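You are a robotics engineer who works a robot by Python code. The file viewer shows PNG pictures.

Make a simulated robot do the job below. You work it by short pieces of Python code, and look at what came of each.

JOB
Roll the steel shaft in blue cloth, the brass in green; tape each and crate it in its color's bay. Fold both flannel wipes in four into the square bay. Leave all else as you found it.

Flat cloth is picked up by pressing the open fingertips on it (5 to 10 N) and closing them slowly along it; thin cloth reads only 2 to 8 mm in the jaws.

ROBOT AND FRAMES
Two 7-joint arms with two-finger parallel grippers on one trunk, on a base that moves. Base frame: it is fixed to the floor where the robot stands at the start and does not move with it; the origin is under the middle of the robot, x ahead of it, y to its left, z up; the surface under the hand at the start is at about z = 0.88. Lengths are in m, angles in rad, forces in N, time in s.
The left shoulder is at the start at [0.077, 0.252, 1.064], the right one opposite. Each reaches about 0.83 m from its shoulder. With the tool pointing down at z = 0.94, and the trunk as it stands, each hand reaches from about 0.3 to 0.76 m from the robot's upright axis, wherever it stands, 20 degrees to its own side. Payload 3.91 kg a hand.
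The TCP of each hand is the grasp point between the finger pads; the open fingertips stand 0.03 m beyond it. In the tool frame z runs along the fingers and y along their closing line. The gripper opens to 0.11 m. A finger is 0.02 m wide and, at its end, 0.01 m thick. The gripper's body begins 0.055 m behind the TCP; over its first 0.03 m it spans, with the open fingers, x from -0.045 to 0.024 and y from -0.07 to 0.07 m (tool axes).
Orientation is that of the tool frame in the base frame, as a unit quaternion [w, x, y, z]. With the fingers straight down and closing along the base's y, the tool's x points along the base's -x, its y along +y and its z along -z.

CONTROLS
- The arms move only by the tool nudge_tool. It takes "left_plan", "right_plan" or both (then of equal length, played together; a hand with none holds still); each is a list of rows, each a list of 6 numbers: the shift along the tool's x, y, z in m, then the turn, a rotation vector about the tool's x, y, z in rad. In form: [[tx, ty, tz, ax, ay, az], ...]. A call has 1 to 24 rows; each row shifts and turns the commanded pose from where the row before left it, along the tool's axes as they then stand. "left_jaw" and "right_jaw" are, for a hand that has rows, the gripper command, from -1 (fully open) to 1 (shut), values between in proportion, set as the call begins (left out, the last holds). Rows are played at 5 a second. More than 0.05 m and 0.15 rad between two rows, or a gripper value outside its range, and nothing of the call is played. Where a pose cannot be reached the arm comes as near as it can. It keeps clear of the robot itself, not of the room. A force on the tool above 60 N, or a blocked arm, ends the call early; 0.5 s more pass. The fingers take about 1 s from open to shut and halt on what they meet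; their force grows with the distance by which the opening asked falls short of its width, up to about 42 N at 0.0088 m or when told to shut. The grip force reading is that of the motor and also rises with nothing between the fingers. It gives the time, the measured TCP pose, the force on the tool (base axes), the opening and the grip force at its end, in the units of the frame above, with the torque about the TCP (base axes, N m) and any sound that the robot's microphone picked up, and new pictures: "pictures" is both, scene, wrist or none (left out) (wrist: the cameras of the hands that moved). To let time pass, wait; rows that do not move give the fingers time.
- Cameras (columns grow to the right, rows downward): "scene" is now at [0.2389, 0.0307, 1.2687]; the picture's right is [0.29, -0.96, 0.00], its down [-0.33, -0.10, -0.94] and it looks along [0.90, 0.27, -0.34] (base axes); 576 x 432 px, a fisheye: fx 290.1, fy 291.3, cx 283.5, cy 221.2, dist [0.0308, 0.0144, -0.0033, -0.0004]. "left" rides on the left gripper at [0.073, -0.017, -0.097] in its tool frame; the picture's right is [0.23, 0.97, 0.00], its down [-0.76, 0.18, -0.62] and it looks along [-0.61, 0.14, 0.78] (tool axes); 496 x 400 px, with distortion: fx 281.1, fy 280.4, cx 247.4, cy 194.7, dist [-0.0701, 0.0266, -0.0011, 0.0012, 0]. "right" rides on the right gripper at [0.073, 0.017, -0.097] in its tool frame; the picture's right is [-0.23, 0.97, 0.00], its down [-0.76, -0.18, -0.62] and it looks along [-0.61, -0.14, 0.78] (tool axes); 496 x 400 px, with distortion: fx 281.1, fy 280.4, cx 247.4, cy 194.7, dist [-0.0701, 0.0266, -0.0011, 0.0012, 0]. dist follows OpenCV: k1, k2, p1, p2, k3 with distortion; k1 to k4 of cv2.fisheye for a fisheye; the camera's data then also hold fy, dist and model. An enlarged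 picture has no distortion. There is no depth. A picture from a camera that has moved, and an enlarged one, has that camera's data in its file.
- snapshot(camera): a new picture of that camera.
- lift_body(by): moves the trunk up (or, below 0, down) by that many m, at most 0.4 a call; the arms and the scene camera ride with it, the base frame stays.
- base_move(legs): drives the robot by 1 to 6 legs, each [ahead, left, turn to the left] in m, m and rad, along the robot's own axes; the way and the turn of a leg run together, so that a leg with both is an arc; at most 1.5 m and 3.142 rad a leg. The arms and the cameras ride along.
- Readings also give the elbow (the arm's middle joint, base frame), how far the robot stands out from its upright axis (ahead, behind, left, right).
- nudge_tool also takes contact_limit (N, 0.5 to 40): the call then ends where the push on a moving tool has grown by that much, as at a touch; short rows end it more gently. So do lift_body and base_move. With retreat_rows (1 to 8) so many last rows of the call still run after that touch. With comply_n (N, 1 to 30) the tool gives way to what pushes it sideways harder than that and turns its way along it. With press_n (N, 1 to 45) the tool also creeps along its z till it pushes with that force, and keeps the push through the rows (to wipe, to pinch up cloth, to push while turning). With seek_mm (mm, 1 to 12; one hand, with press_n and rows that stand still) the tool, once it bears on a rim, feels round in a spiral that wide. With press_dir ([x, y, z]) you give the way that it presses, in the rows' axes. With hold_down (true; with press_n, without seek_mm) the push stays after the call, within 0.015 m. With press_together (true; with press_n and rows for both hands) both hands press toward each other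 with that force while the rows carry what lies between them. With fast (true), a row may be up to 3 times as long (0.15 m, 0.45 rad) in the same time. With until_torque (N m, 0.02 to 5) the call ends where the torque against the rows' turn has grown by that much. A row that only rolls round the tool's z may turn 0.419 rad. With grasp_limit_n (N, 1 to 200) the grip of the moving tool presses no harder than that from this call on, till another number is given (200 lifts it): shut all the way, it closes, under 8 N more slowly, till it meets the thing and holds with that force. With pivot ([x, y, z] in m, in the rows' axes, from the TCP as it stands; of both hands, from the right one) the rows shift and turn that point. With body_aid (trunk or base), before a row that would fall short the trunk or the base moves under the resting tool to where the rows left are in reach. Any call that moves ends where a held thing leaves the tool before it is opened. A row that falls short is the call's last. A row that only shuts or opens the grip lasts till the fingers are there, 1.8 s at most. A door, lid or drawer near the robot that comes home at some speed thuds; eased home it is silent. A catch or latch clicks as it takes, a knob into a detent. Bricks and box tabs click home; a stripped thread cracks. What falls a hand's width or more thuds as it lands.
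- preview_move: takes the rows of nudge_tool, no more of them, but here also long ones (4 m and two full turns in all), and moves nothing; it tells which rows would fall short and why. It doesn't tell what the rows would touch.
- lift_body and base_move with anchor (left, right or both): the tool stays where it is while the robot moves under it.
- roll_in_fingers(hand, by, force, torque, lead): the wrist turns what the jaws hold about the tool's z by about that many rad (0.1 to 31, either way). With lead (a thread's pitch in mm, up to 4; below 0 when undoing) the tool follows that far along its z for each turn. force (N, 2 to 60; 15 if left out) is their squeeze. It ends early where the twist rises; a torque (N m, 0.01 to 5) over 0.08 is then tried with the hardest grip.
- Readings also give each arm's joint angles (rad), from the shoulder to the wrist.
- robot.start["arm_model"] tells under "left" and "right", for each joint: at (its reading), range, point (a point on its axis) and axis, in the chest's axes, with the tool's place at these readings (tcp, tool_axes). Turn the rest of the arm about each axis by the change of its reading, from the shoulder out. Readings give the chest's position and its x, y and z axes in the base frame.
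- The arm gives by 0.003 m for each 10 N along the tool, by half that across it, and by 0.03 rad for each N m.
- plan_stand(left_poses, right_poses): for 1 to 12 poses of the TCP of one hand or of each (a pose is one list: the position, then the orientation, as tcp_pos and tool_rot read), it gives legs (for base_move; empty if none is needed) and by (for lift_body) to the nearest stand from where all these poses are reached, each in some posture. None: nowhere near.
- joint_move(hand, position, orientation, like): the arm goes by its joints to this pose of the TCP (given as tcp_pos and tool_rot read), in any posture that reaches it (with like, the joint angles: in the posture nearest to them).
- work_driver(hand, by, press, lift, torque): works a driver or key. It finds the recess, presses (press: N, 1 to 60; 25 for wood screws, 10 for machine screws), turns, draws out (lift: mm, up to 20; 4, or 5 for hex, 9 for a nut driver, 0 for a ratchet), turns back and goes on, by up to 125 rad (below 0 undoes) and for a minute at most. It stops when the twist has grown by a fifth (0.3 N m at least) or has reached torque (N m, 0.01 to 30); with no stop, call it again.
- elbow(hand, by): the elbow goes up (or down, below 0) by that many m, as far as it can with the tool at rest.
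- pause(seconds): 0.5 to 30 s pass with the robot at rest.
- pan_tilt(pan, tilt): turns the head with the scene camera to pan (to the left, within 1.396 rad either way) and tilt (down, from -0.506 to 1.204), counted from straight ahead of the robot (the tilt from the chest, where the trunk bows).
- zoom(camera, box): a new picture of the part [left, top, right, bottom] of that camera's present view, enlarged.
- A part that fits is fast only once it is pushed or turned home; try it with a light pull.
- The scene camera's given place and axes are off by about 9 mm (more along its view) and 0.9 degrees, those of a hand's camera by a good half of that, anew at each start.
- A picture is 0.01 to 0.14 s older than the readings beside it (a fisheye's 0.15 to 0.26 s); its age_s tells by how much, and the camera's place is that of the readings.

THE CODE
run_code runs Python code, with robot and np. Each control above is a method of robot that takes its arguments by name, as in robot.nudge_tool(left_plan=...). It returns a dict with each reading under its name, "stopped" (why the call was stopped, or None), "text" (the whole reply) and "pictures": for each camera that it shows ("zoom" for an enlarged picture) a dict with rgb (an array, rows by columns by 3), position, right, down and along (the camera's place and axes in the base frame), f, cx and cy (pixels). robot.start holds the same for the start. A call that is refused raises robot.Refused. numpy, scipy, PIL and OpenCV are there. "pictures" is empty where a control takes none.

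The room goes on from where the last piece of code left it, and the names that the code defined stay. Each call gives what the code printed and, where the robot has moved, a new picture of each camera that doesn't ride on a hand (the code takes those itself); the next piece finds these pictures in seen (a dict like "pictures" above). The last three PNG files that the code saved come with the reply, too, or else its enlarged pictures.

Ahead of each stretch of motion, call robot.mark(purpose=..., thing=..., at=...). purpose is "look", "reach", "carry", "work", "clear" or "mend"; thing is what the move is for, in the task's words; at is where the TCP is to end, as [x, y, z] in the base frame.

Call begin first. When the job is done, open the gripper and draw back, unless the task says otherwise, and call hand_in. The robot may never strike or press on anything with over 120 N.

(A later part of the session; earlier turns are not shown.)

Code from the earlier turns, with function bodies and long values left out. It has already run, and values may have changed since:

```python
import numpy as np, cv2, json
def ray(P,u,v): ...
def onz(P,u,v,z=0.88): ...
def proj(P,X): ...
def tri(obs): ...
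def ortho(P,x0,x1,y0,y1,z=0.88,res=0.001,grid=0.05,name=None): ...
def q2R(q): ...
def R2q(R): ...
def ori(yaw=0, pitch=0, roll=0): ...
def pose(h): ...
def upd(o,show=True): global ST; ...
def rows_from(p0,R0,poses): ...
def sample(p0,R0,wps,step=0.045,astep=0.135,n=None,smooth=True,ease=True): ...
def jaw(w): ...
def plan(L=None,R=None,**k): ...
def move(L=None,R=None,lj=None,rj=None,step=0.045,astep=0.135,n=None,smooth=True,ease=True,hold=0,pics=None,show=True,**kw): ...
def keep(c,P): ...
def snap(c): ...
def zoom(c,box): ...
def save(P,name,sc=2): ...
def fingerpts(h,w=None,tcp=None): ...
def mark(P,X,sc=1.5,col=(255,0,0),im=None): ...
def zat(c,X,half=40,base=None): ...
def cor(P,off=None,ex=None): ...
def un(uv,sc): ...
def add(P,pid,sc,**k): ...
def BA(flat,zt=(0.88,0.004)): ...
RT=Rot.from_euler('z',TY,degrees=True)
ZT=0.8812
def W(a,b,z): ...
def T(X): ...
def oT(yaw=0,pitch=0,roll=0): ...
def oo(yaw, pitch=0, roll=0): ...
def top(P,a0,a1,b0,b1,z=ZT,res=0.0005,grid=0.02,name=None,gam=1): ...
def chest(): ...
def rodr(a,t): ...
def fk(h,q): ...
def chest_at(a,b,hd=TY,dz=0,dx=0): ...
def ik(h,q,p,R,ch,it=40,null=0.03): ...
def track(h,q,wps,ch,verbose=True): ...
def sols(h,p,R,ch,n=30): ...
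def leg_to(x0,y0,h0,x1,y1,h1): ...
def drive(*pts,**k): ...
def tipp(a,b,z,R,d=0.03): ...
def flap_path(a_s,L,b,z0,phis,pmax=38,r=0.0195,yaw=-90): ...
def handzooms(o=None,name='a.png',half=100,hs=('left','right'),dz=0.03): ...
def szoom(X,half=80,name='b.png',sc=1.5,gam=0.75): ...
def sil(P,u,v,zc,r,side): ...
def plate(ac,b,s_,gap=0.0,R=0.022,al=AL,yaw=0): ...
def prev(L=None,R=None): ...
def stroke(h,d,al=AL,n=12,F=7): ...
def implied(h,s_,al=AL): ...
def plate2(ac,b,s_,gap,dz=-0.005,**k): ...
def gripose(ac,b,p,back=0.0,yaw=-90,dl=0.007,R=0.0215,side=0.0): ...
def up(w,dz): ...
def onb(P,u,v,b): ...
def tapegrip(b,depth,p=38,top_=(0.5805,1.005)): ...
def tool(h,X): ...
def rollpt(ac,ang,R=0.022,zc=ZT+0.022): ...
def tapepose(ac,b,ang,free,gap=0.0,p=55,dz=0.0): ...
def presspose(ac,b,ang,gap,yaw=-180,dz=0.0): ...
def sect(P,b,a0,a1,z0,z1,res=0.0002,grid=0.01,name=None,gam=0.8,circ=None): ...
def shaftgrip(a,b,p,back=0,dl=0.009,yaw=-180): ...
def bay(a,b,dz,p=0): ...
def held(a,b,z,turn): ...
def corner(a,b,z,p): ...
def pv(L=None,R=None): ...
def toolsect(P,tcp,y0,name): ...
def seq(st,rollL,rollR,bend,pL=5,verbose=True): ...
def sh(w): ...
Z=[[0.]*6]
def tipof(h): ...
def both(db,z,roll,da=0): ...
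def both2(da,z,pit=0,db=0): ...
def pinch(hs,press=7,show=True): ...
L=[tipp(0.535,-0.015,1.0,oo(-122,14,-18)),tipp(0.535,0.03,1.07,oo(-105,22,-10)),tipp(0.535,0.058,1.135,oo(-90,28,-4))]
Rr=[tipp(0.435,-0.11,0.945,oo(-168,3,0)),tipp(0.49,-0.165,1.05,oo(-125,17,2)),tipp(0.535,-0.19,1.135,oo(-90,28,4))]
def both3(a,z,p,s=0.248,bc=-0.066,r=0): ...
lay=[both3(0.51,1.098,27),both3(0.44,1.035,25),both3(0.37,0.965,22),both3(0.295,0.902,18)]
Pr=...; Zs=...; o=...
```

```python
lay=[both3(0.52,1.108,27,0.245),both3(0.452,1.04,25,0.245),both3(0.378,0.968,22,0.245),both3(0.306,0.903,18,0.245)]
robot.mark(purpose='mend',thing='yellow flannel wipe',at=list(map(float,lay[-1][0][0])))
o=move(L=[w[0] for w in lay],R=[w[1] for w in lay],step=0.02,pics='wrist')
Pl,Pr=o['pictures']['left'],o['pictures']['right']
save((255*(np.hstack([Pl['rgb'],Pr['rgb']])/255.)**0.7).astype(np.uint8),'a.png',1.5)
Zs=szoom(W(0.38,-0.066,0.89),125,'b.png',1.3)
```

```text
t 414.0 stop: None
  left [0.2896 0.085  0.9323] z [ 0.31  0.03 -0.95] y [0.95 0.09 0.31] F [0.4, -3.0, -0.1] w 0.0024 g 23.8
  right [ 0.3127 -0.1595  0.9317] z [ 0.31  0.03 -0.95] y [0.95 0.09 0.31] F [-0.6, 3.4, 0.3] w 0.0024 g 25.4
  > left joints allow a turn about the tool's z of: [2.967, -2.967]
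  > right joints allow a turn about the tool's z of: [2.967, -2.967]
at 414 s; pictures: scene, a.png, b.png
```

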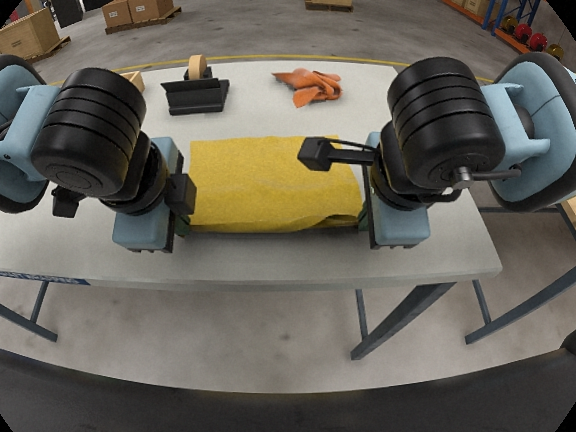

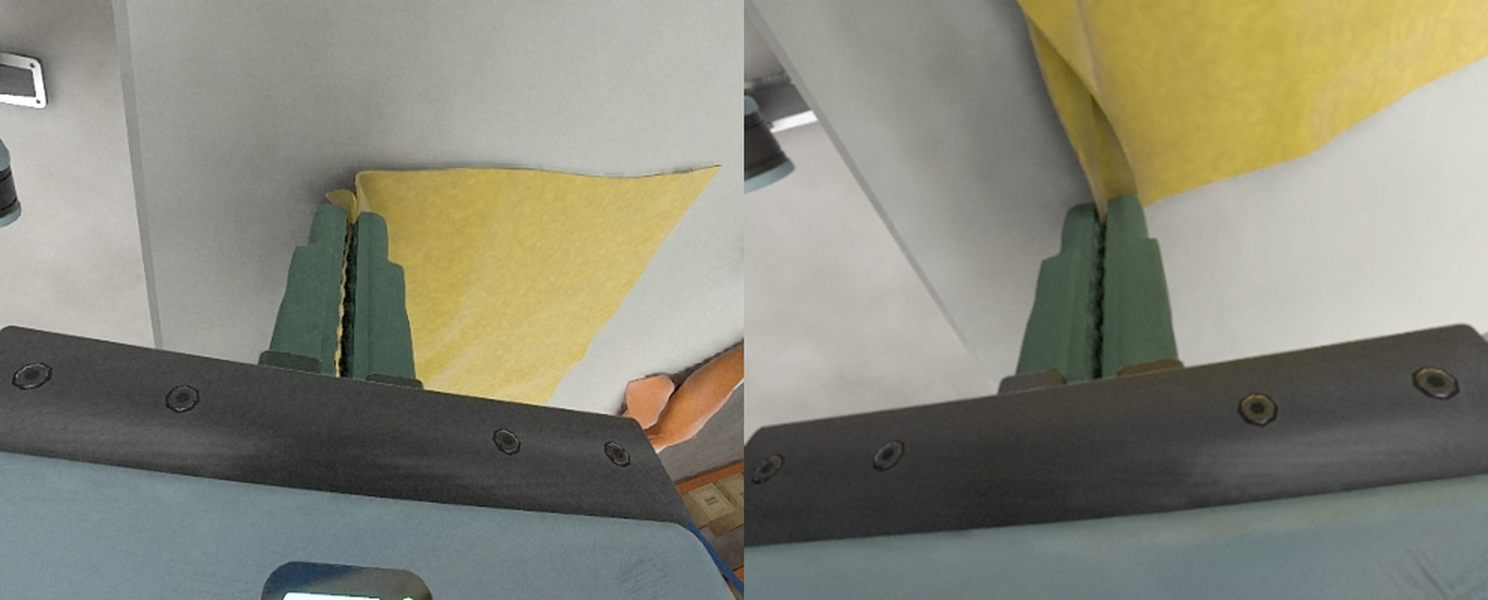

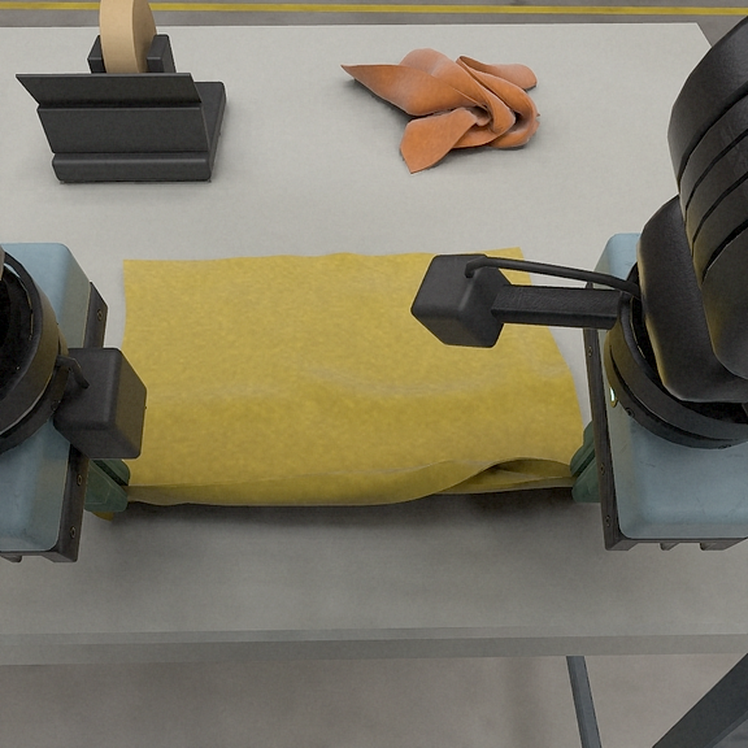

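```python
l0,r0=both3(0.303,0.903,18,0.242)
ws=[both3(0.297,0.93,14,0.24),both3(0.34,0.955,7,0.23),both3(0.39,0.94,1,0.218),both3(0.398,0.918,0,0.216)]
robot.mark(purpose='reach',thing='yellow flannel wipe',at=list(map(float,ws[-1][0][0])))
o=move(L=[l0],R=[r0],lj=jaw(0.034),rj=jaw(0.034),n=2,hold=1,grasp_limit_n=200,show=False)
o=move(L=[w[0] for w in ws],R=[w[1] for w in ws],step=0.035,pics='wrist')
Pl,Pr=o['pictures']['left'],o['pictures']['right']
a_=top(Pl,0.22,0.58,-0.06,0.10,z=ZT+0.001,res=0.0005,grid=0.02);b_=top(Pr,0.22,0.58,-0.24,-0.08,z=ZT+0.001,res=0.0005,grid=0.02)
Zs=szoom(W(0.38,-0.066,0.89),125,'b.png',1.3)
c_=top(Zs,0.22,0.58,-0.24,0.10,z=ZT+0.001,res=0.0005,grid=0.02)
save(np.hstack([a_,b_,c_]),'a.png',1)
```

```text
t 416.4 stop: None
  left [0.3921 0.0797 0.9484] z [-0.  0. -1.] y [1.  0.1 0. ] F [-0.3, 0.0, 0.2] w 0.0344 g 0.1
  right [ 0.4126 -0.1356  0.9477] z [ 0.  0. -1.] y [1.   0.09 0.  ] F [-0.5, -0.1, 0.2] w 0.0344 g 0.1
  > left joints allow a turn about the tool's z of: [2.618, -3.665]
  > right joints allow a turn about the tool's z of: [3.316, -2.618]
at 416 s; pictures: scene, b.png, a.png
```

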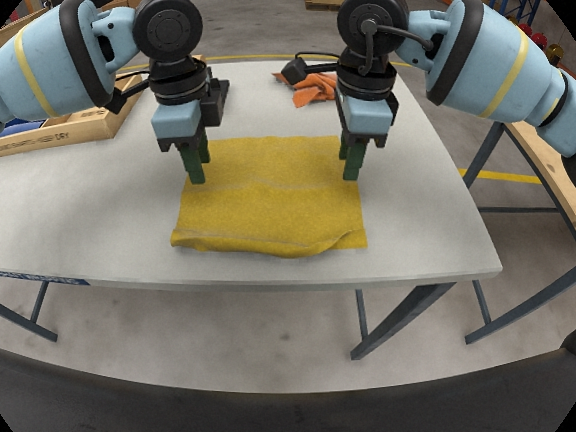

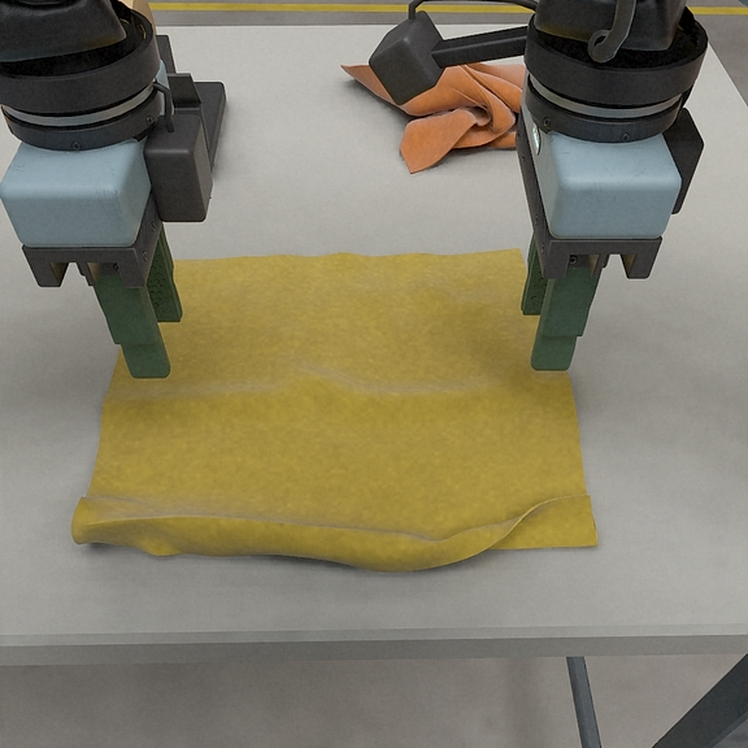

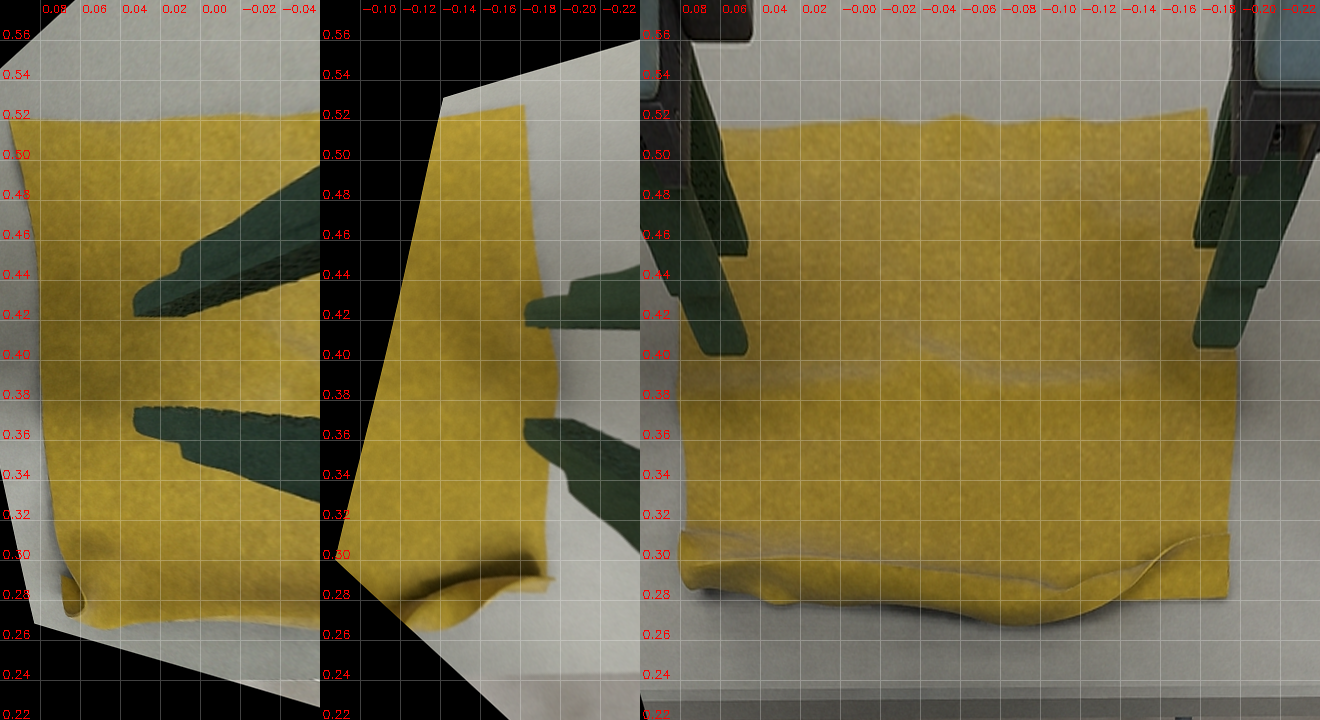

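```python
L=[tipp(0.387,0.048,0.90,oo(-90,0)),tipp(0.385,0.05,0.888,oo(-90,0))];Rr=[tipp(0.391,-0.169,0.899,oo(-90,0)),tipp(0.3895,-0.168,0.8858,oo(-90,0))]
o=move(L=L,R=Rr,step=0.012,contact_limit=8,show=False)
robot.mark(purpose='work',thing='yellow flannel wipe',at=list(map(float,L[-1][0])))
o=pinch(['left','right'],press=6.5)
handzooms(o,'a.png',100)
```

```text
t 419.6 stop: None
  left [0.3786 0.0872 0.914 ] z [ 0.01  0.   -1.  ] y [1.   0.1  0.01] F [0.0, 0.8, 6.1] w 0.0344 g 0.0
  right [ 0.4042 -0.13    0.912 ] z [ 0. -0. -1.] y [1.  0.1 0. ] F [0.4, -0.3, 7.0] w 0.0344 g 0.0
  > left joints allow a turn about the tool's z of: [2.618, -3.316]
  > right joints allow a turn about the tool's z of: [3.316, -2.618]
[array([0.3854, 0.0506, 0.884 ]), array([ 0.39  , -0.1682,  0.882 ])]
t 423.6 stop: None
  left [0.3782 0.0867 0.9143] z [ 0.01  0.   -1.  ] y [1.   0.1  0.01] F [0.6, 0.5, 5.3] w 0.0022 g 16.8
  right [ 0.4035 -0.1291  0.9119] z [ 0.  0. -1.] y [1.  0.1 0. ] F [-1.9, -0.2, 7.0] w 0.0024 g 19.2
  > left joints allow a turn about the tool's z of: [2.618, -3.316]
  > right joints allow a turn about the tool's z of: [3.316, -2.618]
at 424 s; pictures: scene, a.png
```

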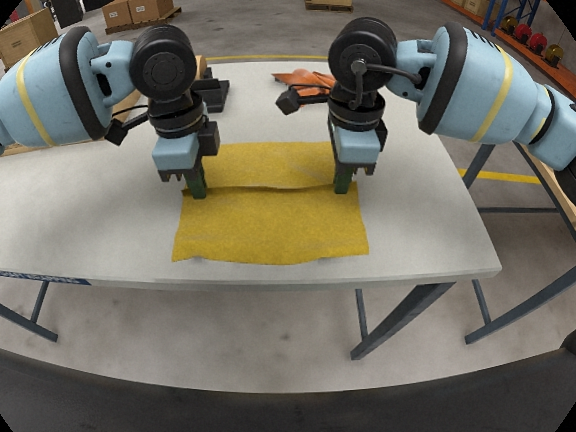

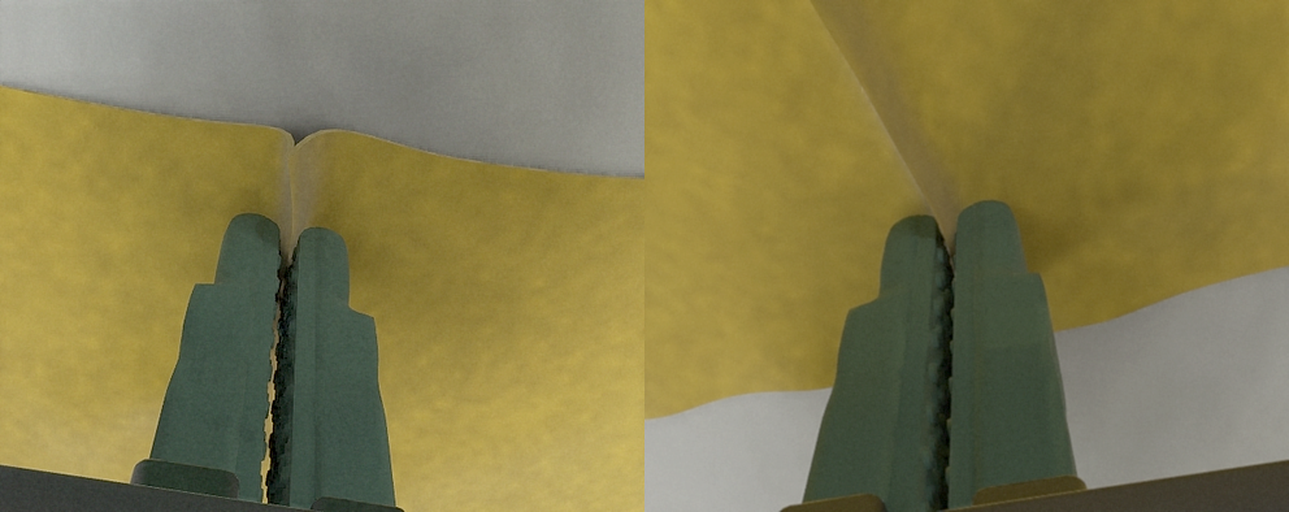

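```python
tl,tr=tipof('left'),tipof('right');print(tl,tr,np.linalg.norm((tl-tr)[:2]))
def both4(a,b,z,phi,roll=0,pL=0,s=0.2165,pR=0,rollR=None):
    d=np.array([np.cos(np.radians(phi)),np.sin(np.radians(phi))])*s/2;y=-180+phi
    return tipp(a+d[0],b+d[1],z+0.0015,oo(y,pL,roll)),tipp(a-d[0],b-d[1],z,oo(y,pR,roll if rollR is None else rollR))
ws=[both4(0.3875,-0.059,0.925,91,s=0.218),both4(0.388,-0.06,0.99,88),both4(0.392,-0.075,1.028,65,-2,2),both4(0.397,-0.105,1.03,30,-6,4),both4(0.40,-0.124,1.02,0,-9,5)]
ws2=[both4(0.40,-0.09,1.003,0,-11,5),both4(0.403,-0.055,0.976,0,-13,5),both4(0.405,-0.02,0.942,0,-15,5),both4(0.405,0.01,0.91,0,-15,5),both4(0.405,0.03,0.892,0,-15,5)]
if prev([w[0] for w in ws+ws2],[w[1] for w in ws+ws2]):
    robot.mark(purpose='work',thing='yellow flannel wipe',at=list(map(float,ws[-1][0][0])))
    o=move(L=[w[0] for w in ws],R=[w[1] for w in ws],lj=1,rj=1,step=0.02,astep=0.1,grasp_limit_n=25,pics='wrist')
    Pl,Pr=o['pictures']['left'],o['pictures']['right']
    save((255*(np.hstack([Pl['rgb'],Pr['rgb']])/255.)**0.7).astype(np.uint8),'a.png',1.5)
    szoom(W(0.33,-0.12,0.94),110,'b.png',1.3)
```

```text
[0.385  0.05   0.8843] [ 0.3893 -0.1671  0.8819] 0.2172215752309637
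every row is in reach
t 428.4 stop: None
  left [ 0.5158 -0.0696  1.0472] z [ 0.1  -0.15 -0.98] y [ 0.08 -0.98  0.16] F [-0.1, 0.2, 0.4] w 0.0022 g 25.6
  right [ 0.3029 -0.0912  1.0454] z [ 0.02 -0.15 -0.99] y [ 0.09 -0.98  0.16] F [0.0, 0.1, -0.2] w 0.0022 g 24.5
  > left joints allow a turn about the tool's z of: [0.524, -5.236]
  > right joints allow a turn about the tool's z of: [1.745, -4.538]
at 429 s; pictures: scene, a.png, b.png
```

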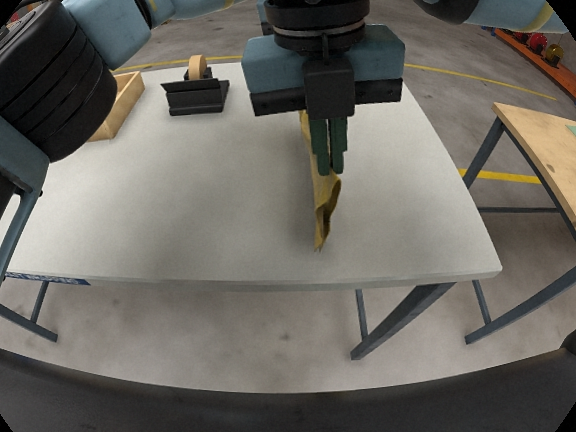

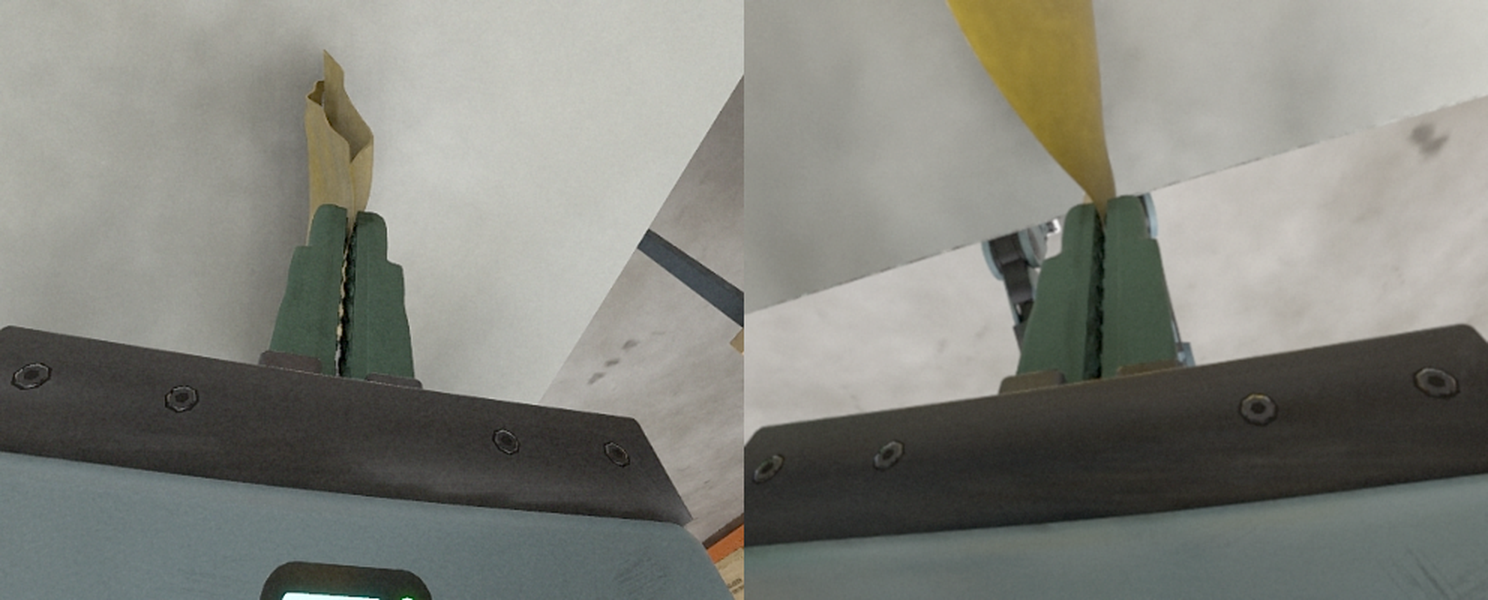

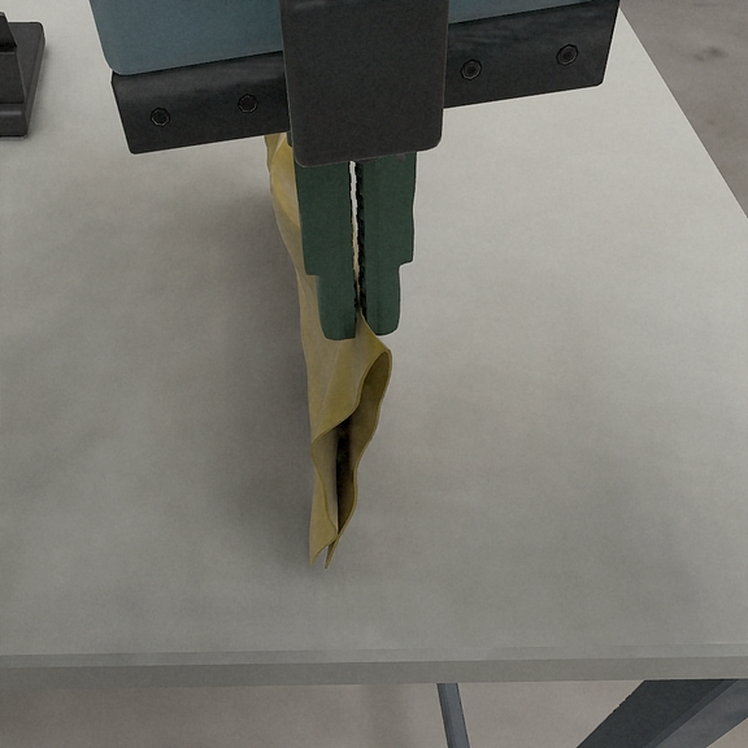

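```python
robot.mark(purpose='work',thing='yellow flannel wipe',at=list(map(float,ws2[-1][0][0])))
o=move(L=[w[0] for w in ws2],R=[w[1] for w in ws2],step=0.017,pics='wrist')
print(tipof('left'),tipof('right'))
Pl,Pr=o['pictures']['left'],o['pictures']['right']
save((255*(np.hstack([Pl['rgb'],Pr['rgb']])/255.)**0.7).astype(np.uint8),'a.png',1.5)
Zs=szoom(W(0.36,-0.04,0.89),110,'b.png',1.3)
```

```text
t 432.6 stop: None
  left [0.5045 0.0877 0.923 ] z [ 0.1  -0.25 -0.96] y [ 0.07 -0.96  0.25] F [0.2, 0.0, 0.5] w 0.0022 g 25.7
  right [0.2907 0.0653 0.9212] z [ 0.02 -0.26 -0.97] y [ 0.09 -0.96  0.26] F [-0.2, -0.1, -0.1] w 0.0022 g 24.6
  > left joints allow a turn about the tool's z of: [0.698, -5.411]
  > right joints allow a turn about the tool's z of: [0.175, -4.538]
[0.513  0.0313 0.8941] [0.2954 0.0294 0.8922]
at 433 s; pictures: scene, a.png, b.png
```

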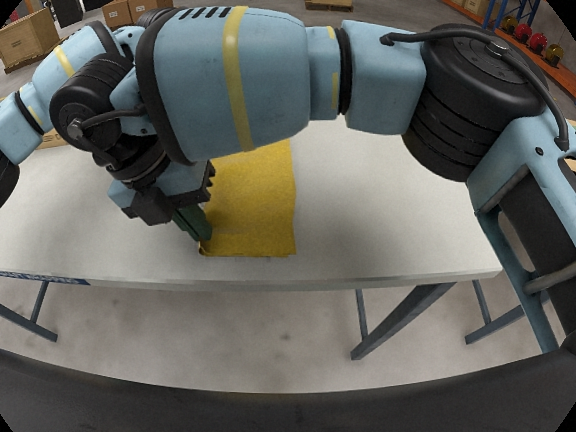

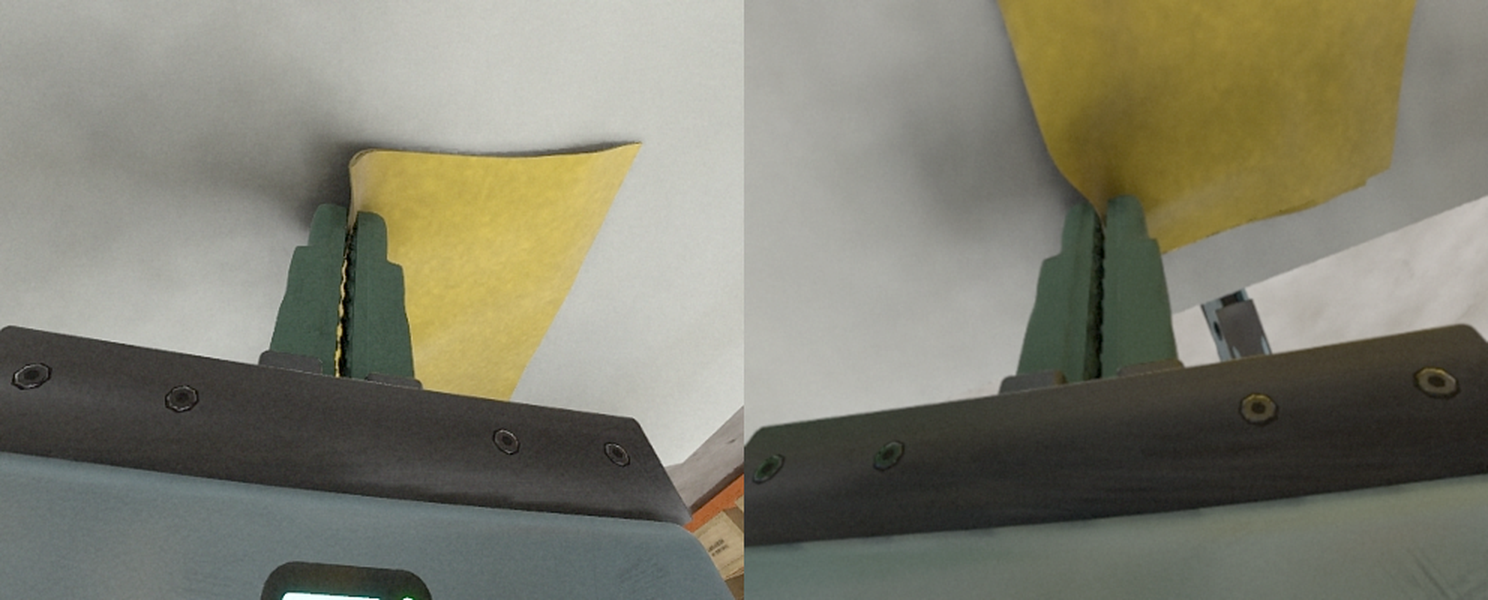

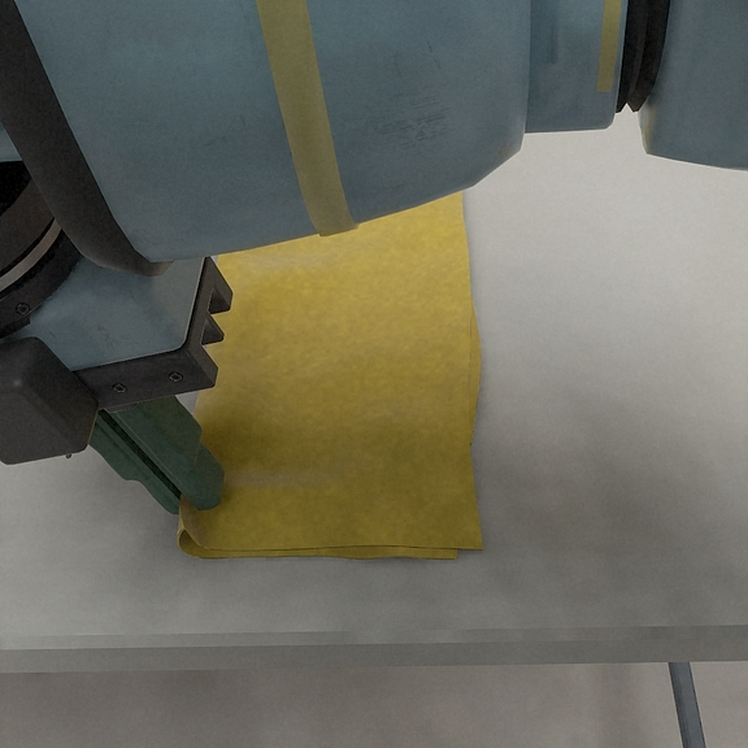

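```python
l0,r0=both4(0.405,0.034,0.895,0,-14,5);l1,r1=both4(0.405,0.038,0.925,0,-9,5)
L=[l1,tipp(0.49,0.055,0.95,oo(-140,4,-7)),tipp(0.43,0.045,0.945,oo(-98,0,-7)),tipp(0.406,0.015,0.918,oo(-90,0,-5))]
Rr=[r1,tipp(0.315,-0.05,0.95,oo(-215,0,2)),tipp(0.375,-0.10,0.945,oo(-262,0,9)),tipp(0.402,-0.09,0.918,oo(-270,0,14))]
if prev([l0]+L,[r0]+Rr):
    robot.mark(purpose='clear',thing='yellow flannel wipe',at=list(map(float,l1[0])))
    o=move(L=[l0],R=[r0],lj=jaw(0.036),rj=jaw(0.036),n=2,hold=1,grasp_limit_n=200,show=False)
    robot.mark(purpose='reach',thing='yellow flannel wipe',at=list(map(float,L[-1][0])))
    o=move(L=L,R=Rr,pics='wrist')
    print(tipof('left'),tipof('right'))
    Pl,Pr=o['pictures']['left'],o['pictures']['right']
    Zs=szoom(W(0.40,-0.03,0.89),100,'b.png',1.3)
    a_=top(Pl,0.22,0.60,-0.14,0.08,z=ZT+0.002,res=0.0005,grid=0.02);b_=top(Pr,0.22,0.60,-0.14,0.08,z=ZT+0.002,res=0.0005,grid=0.02);c_=top(Zs,0.22,0.60,-0.14,0.08,z=ZT+0.002,res=0.0005,grid=0.02)
    save(np.hstack([a_,b_,c_]),'a.png',1)
    Z1=zat('right',W(0.40,-0.095,0.884),70,Pr);top(Z1,0.35,0.45,-0.12,-0.06,z=ZT+0.002,res=0.000125,grid=0.01,name='c.png',gam=0.7);
```

```text
every row is in reach
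t 436.9 stop: None
  left [0.4029 0.0569 0.948 ] z [ 0.01 -0.09 -1.  ] y [ 1.    0.09 -0.  ] F [0.0, 0.2, 0.3] w 0.0362 g 0.1
  right [ 0.4098 -0.0582  0.9461] z [-0.02  0.24 -0.97] y [-1.   -0.09  0.  ] F [-0.4, -0.1, 0.1] w 0.0362 g 0.0
  > left joints allow a turn about the tool's z of: [2.618, -3.491]
  > right joints allow a turn about the tool's z of: [0.175, -5.76]
[0.4065 0.0154 0.9181] [ 0.4023 -0.0898  0.917 ]
at 437 s; pictures: scene, b.png, a.png, c.png
```

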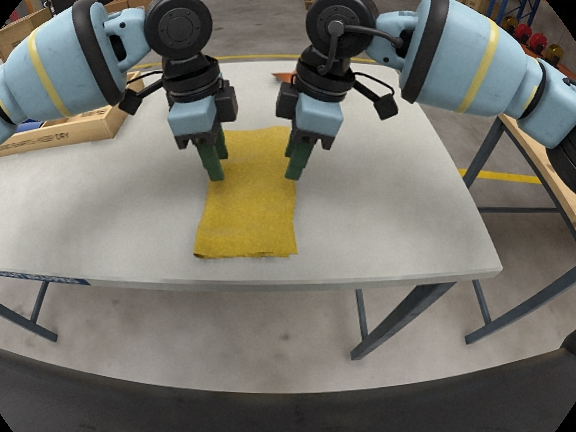

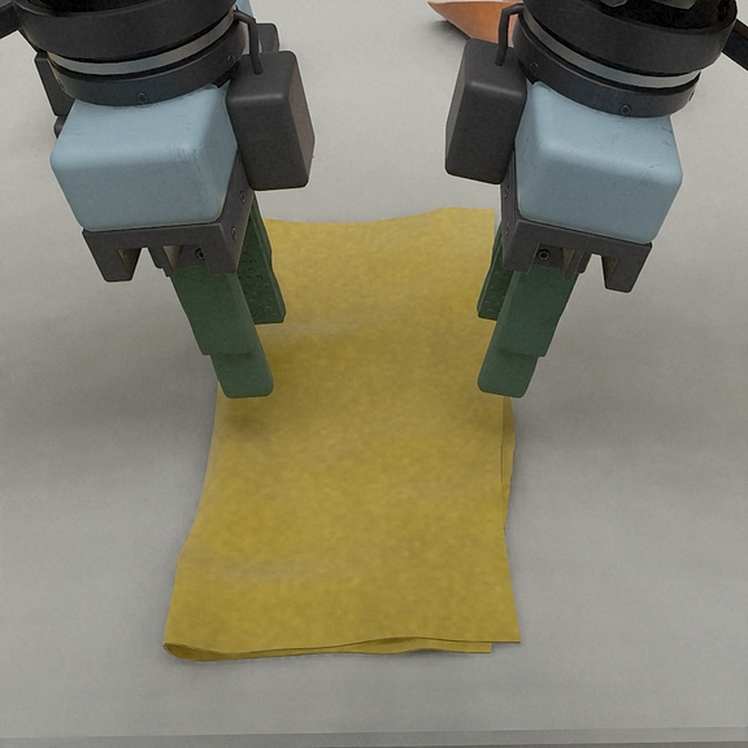

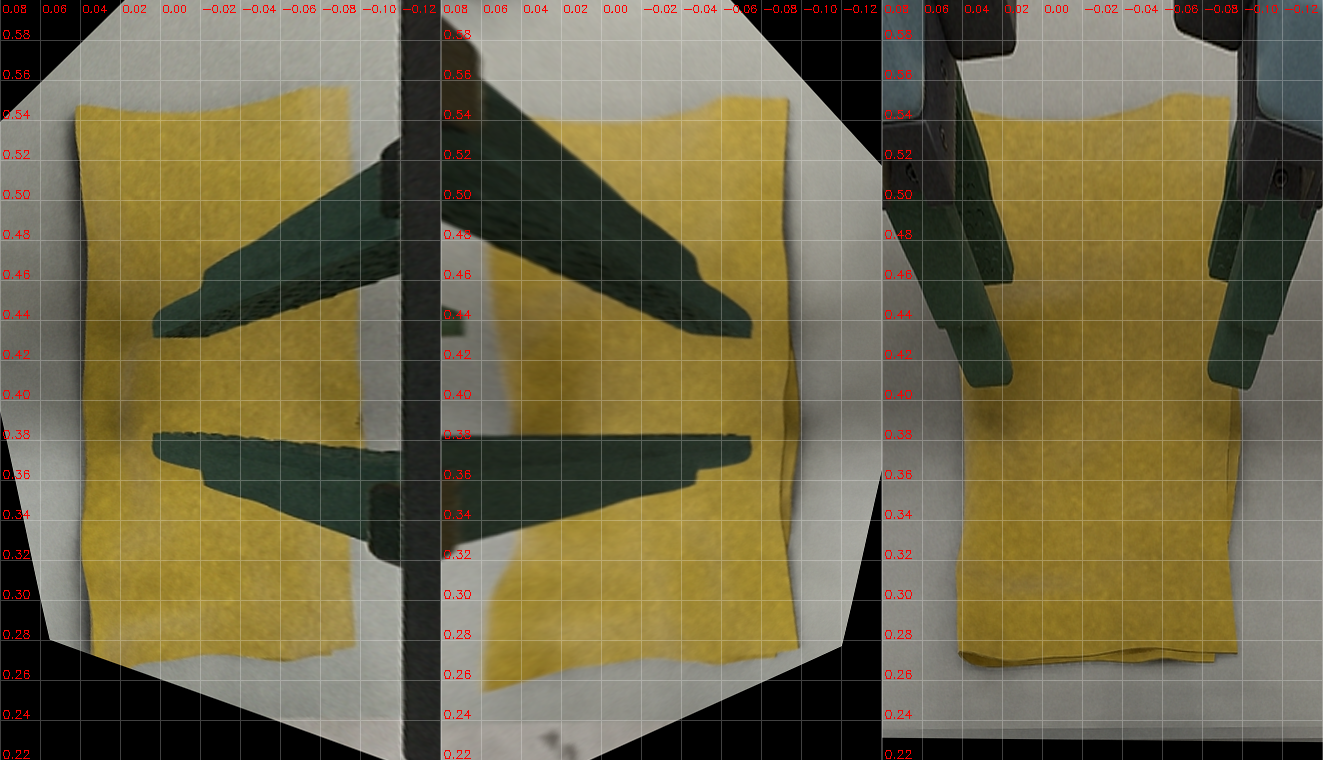

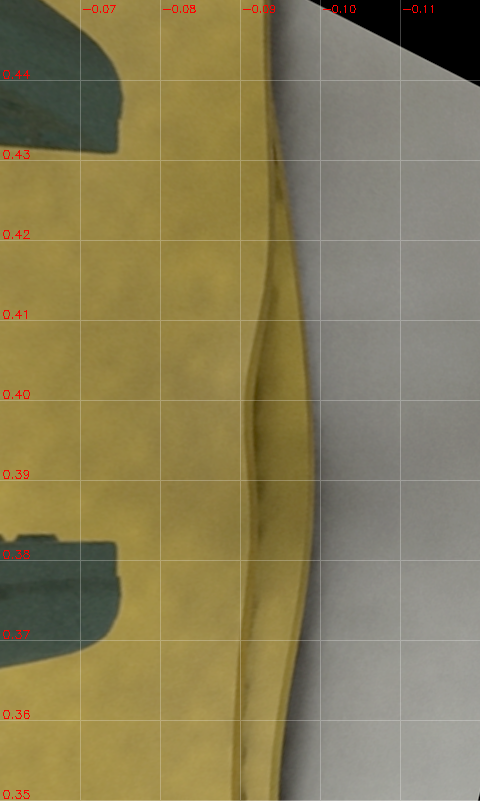

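```python
robot.mark(purpose='work',thing='yellow flannel wipe',at=list(map(float,W(0.409,0.027,0.915))))
o=move(L=[tipp(0.4085,0.012,0.8895,oo(-90,0,-5))],step=0.012,contact_limit=8,show=False)
o=upd(robot.nudge_tool(left_plan=Z*4,press_n=4))
print(tipof('left'))
d=pose('left')[1].inv().apply(RT.apply([0,0.014/5,0]));d[2]=0
o=upd(robot.nudge_tool(left_plan=[[*map(float,d),0,0,0]]*5+Z,press_n=4,pictures='wrist'))
print(tipof('left'))
Pr=snap('right');Z1=zat('right',W(0.40,-0.095,0.884),70,Pr);top(Z1,0.35,0.46,-0.12,-0.06,z=ZT+0.002,res=0.000125,grid=0.01,name='c.png',gam=0.7);
Zs=szoom(W(0.40,-0.03,0.89),100,'b.png',1.3)
```

```text
t 439.7 stop: None
  left [0.4047 0.0539 0.9155] z [ 0.01 -0.09 -1.  ] y [0.99 0.1  0.  ] F [-0.3, 0.6, 4.9] w 0.0362 g 0.0
  right [ 0.4095 -0.0582  0.9463] z [-0.02  0.24 -0.97] y [-1.   -0.09 -0.  ] F [-0.4, -0.1, 0.2] w 0.0362 g 0.2
  > left joints allow a turn about the tool's z of: [2.618, -3.84]
[0.4081 0.0122 0.8856]
t 441.1 stop: None
  left [0.4038 0.0669 0.9157] z [ 0.01 -0.09 -1.  ] y [1.  0.1 0. ] F [0.2, -1.0, 4.7] w 0.0362 g 0.0
  right [ 0.4095 -0.0583  0.9463] z [-0.02  0.24 -0.97] y [-1.   -0.09 -0.  ] F [-0.5, 0.0, -0.1] w 0.0362 g 0.1
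  > left joints allow a turn about the tool's z of: [2.618, -3.84]
[0.4084 0.0253 0.8858]
at 441 s; pictures: scene, c.png, b.png
```

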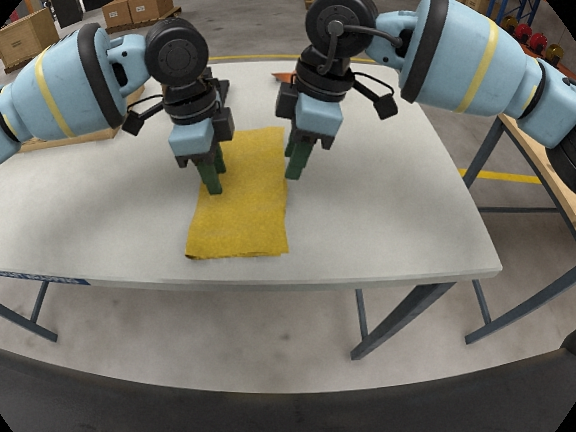

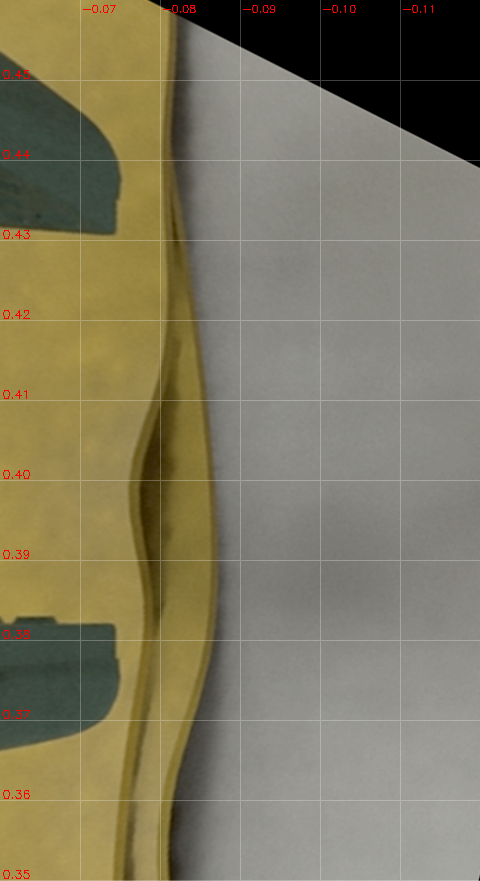

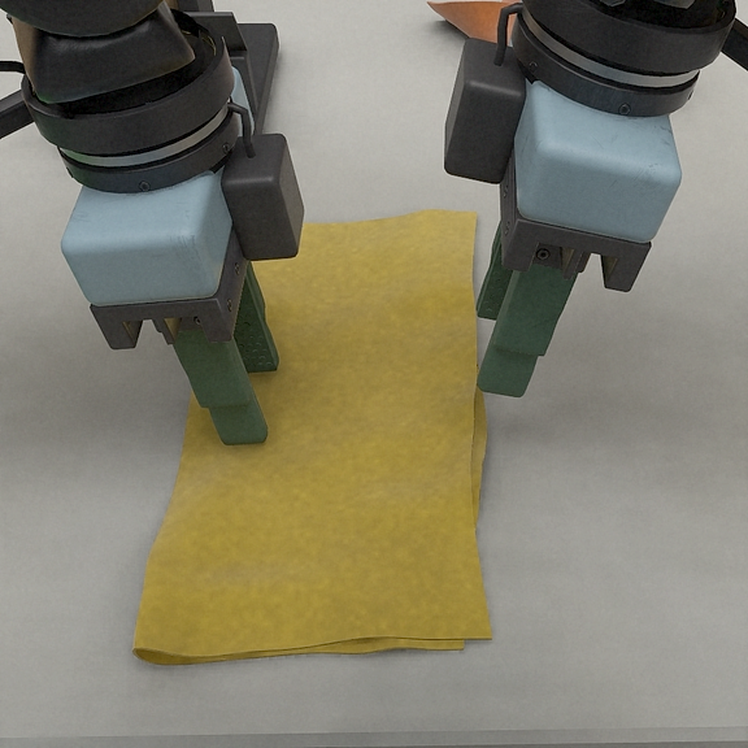

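```python
L=[tipp(0.4085,0.027,0.894,oo(-90,0,-5)),tipp(0.409,0.034,0.896,oo(-90,0,-5)),tipp(0.409,0.036,0.893,oo(-90,0,-5))]
Rr=[tipp(0.405,-0.082,0.908,oo(-270,0,11)),tipp(0.409,-0.072,0.898,oo(-270,0,7)),tipp(0.410,-0.069,0.892,oo(-270,0,6))]
L2=[tipp(0.409,0.036,0.8895,oo(-90,0,-5))];R2=[tipp(0.410,-0.069,0.888,oo(-270,0,6))]
if prev(L+L2,Rr+R2):
    robot.mark(purpose='reach',thing='yellow flannel wipe',at=list(map(float,L2[-1][0])))
    o=move(L=L[:1],R=Rr[:1],n=2,rj=jaw(0.064),show=False)
    o=move(L=L[1:],R=Rr[1:],lj=jaw(0.064),rj=jaw(0.064),n=4,pics='wrist')
    Pl,Pr=o['pictures']['left'],o['pictures']['right']
    a_=top(Pl,0.34,0.48,0.0,0.08,z=ZT+0.002,res=0.0002,grid=0.01,gam=0.7);b_=top(Pr,0.34,0.48,-0.11,-0.03,z=ZT+0.002,res=0.0002,grid=0.01,gam=0.7)
    save(np.hstack([a_[:700],b_[:700]]),'a.png',1);print(tipof('left'),tipof('right'))
```

```text
every row is in reach
t 443.1 stop: None
  left [0.4041 0.078  0.9223] z [ 0.01 -0.09 -1.  ] y [ 0.99  0.1  -0.  ] F [-0.3, -0.1, 0.5] w 0.0642 g 0.0
  right [ 0.4144 -0.0323  0.9216] z [-0.01  0.11 -0.99] y [-1.   -0.1  -0.01] F [-0.3, -0.1, 0.1] w 0.0642 g 0.0
  > left joints allow a turn about the tool's z of: [2.443, -3.491]
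  > right joints allow a turn about the tool's z of: [0.175, -5.76]
[0.4097 0.0363 0.8924] [ 0.4095 -0.0687  0.8918]
at 443 s; pictures: scene, a.png
```

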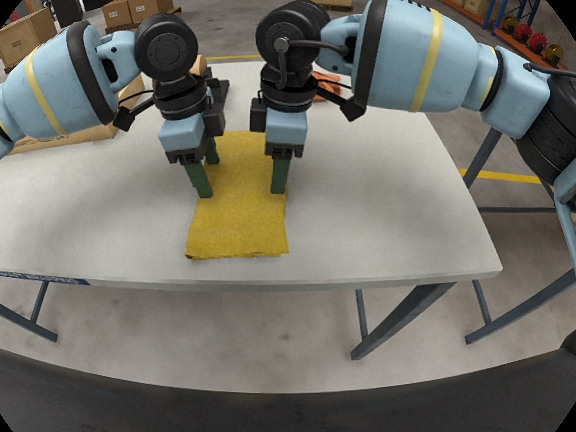

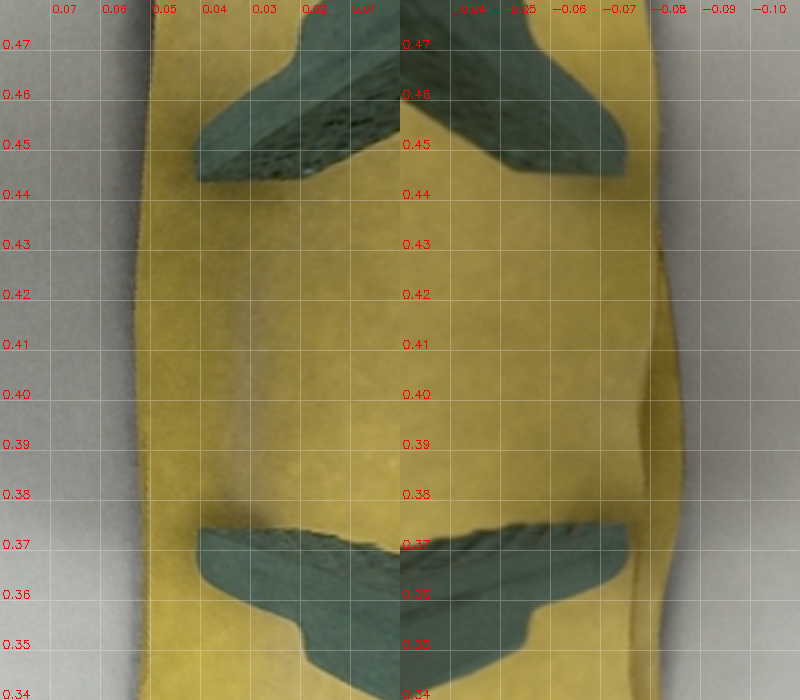

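```python
R2=[tipp(0.410,-0.068,0.888,oo(-270,0,6))]
o=move(L=L2,R=R2,n=1,contact_limit=8,show=False)
robot.mark(purpose='work',thing='yellow flannel wipe',at=list(map(float,L2[-1][0])))
o=pinch(['left','right'],press=10)
Pl,Pr=o['pictures']['left'],o['pictures']['right']
Z1=zat('right',W(0.409,-0.085,0.892),70,Pr);Z2=zat('left',W(0.409,0.05,0.892),70,Pl)
H=min(Z1['rgb'].shape[0],Z2['rgb'].shape[0])
save((255*(np.hstack([Z2['rgb'][:H],Z1['rgb'][:H]])/255.)**0.6).astype(np.uint8),'a.png',1.4)
Zs=szoom(W(0.40,-0.02,0.89),100,'b.png',1.3)
```

```text
t 445.1 stop: None
  left [0.4027 0.0769 0.9152] z [ 0.02 -0.08 -1.  ] y [1.   0.09 0.01] F [-0.1, 1.0, 9.9] w 0.0642 g 0.1
  right [ 0.4142 -0.0302  0.9133] z [-0.01  0.1  -0.99] y [-1.   -0.09  0.  ] F [0.7, -1.2, 9.3] w 0.0642 g 0.0
  > left joints allow a turn about the tool's z of: [2.443, -3.491]
  > right joints allow a turn about the tool's z of: [0.175, -5.76]
[array([0.4084, 0.0354, 0.8853]), array([ 0.4093, -0.0667,  0.8835])]
t 451.3 stop: None
  left [0.4027 0.0757 0.9153] z [ 0.01 -0.08 -1.  ] y [1.   0.09 0.  ] F [-0.6, -0.8, 10.2] w 0.005 g 5.3
  right [ 0.4141 -0.0294  0.9135] z [-0.01  0.1  -0.99] y [-1.   -0.09  0.  ] F [-1.1, 0.6, 10.3] w 0.0074 g 5.1
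  > left joints allow a turn about the tool's z of: [2.443, -3.491]
  > right joints allow a turn about the tool's z of: [0.175, -5.76]
at 451 s; pictures: scene, a.png, b.png
```

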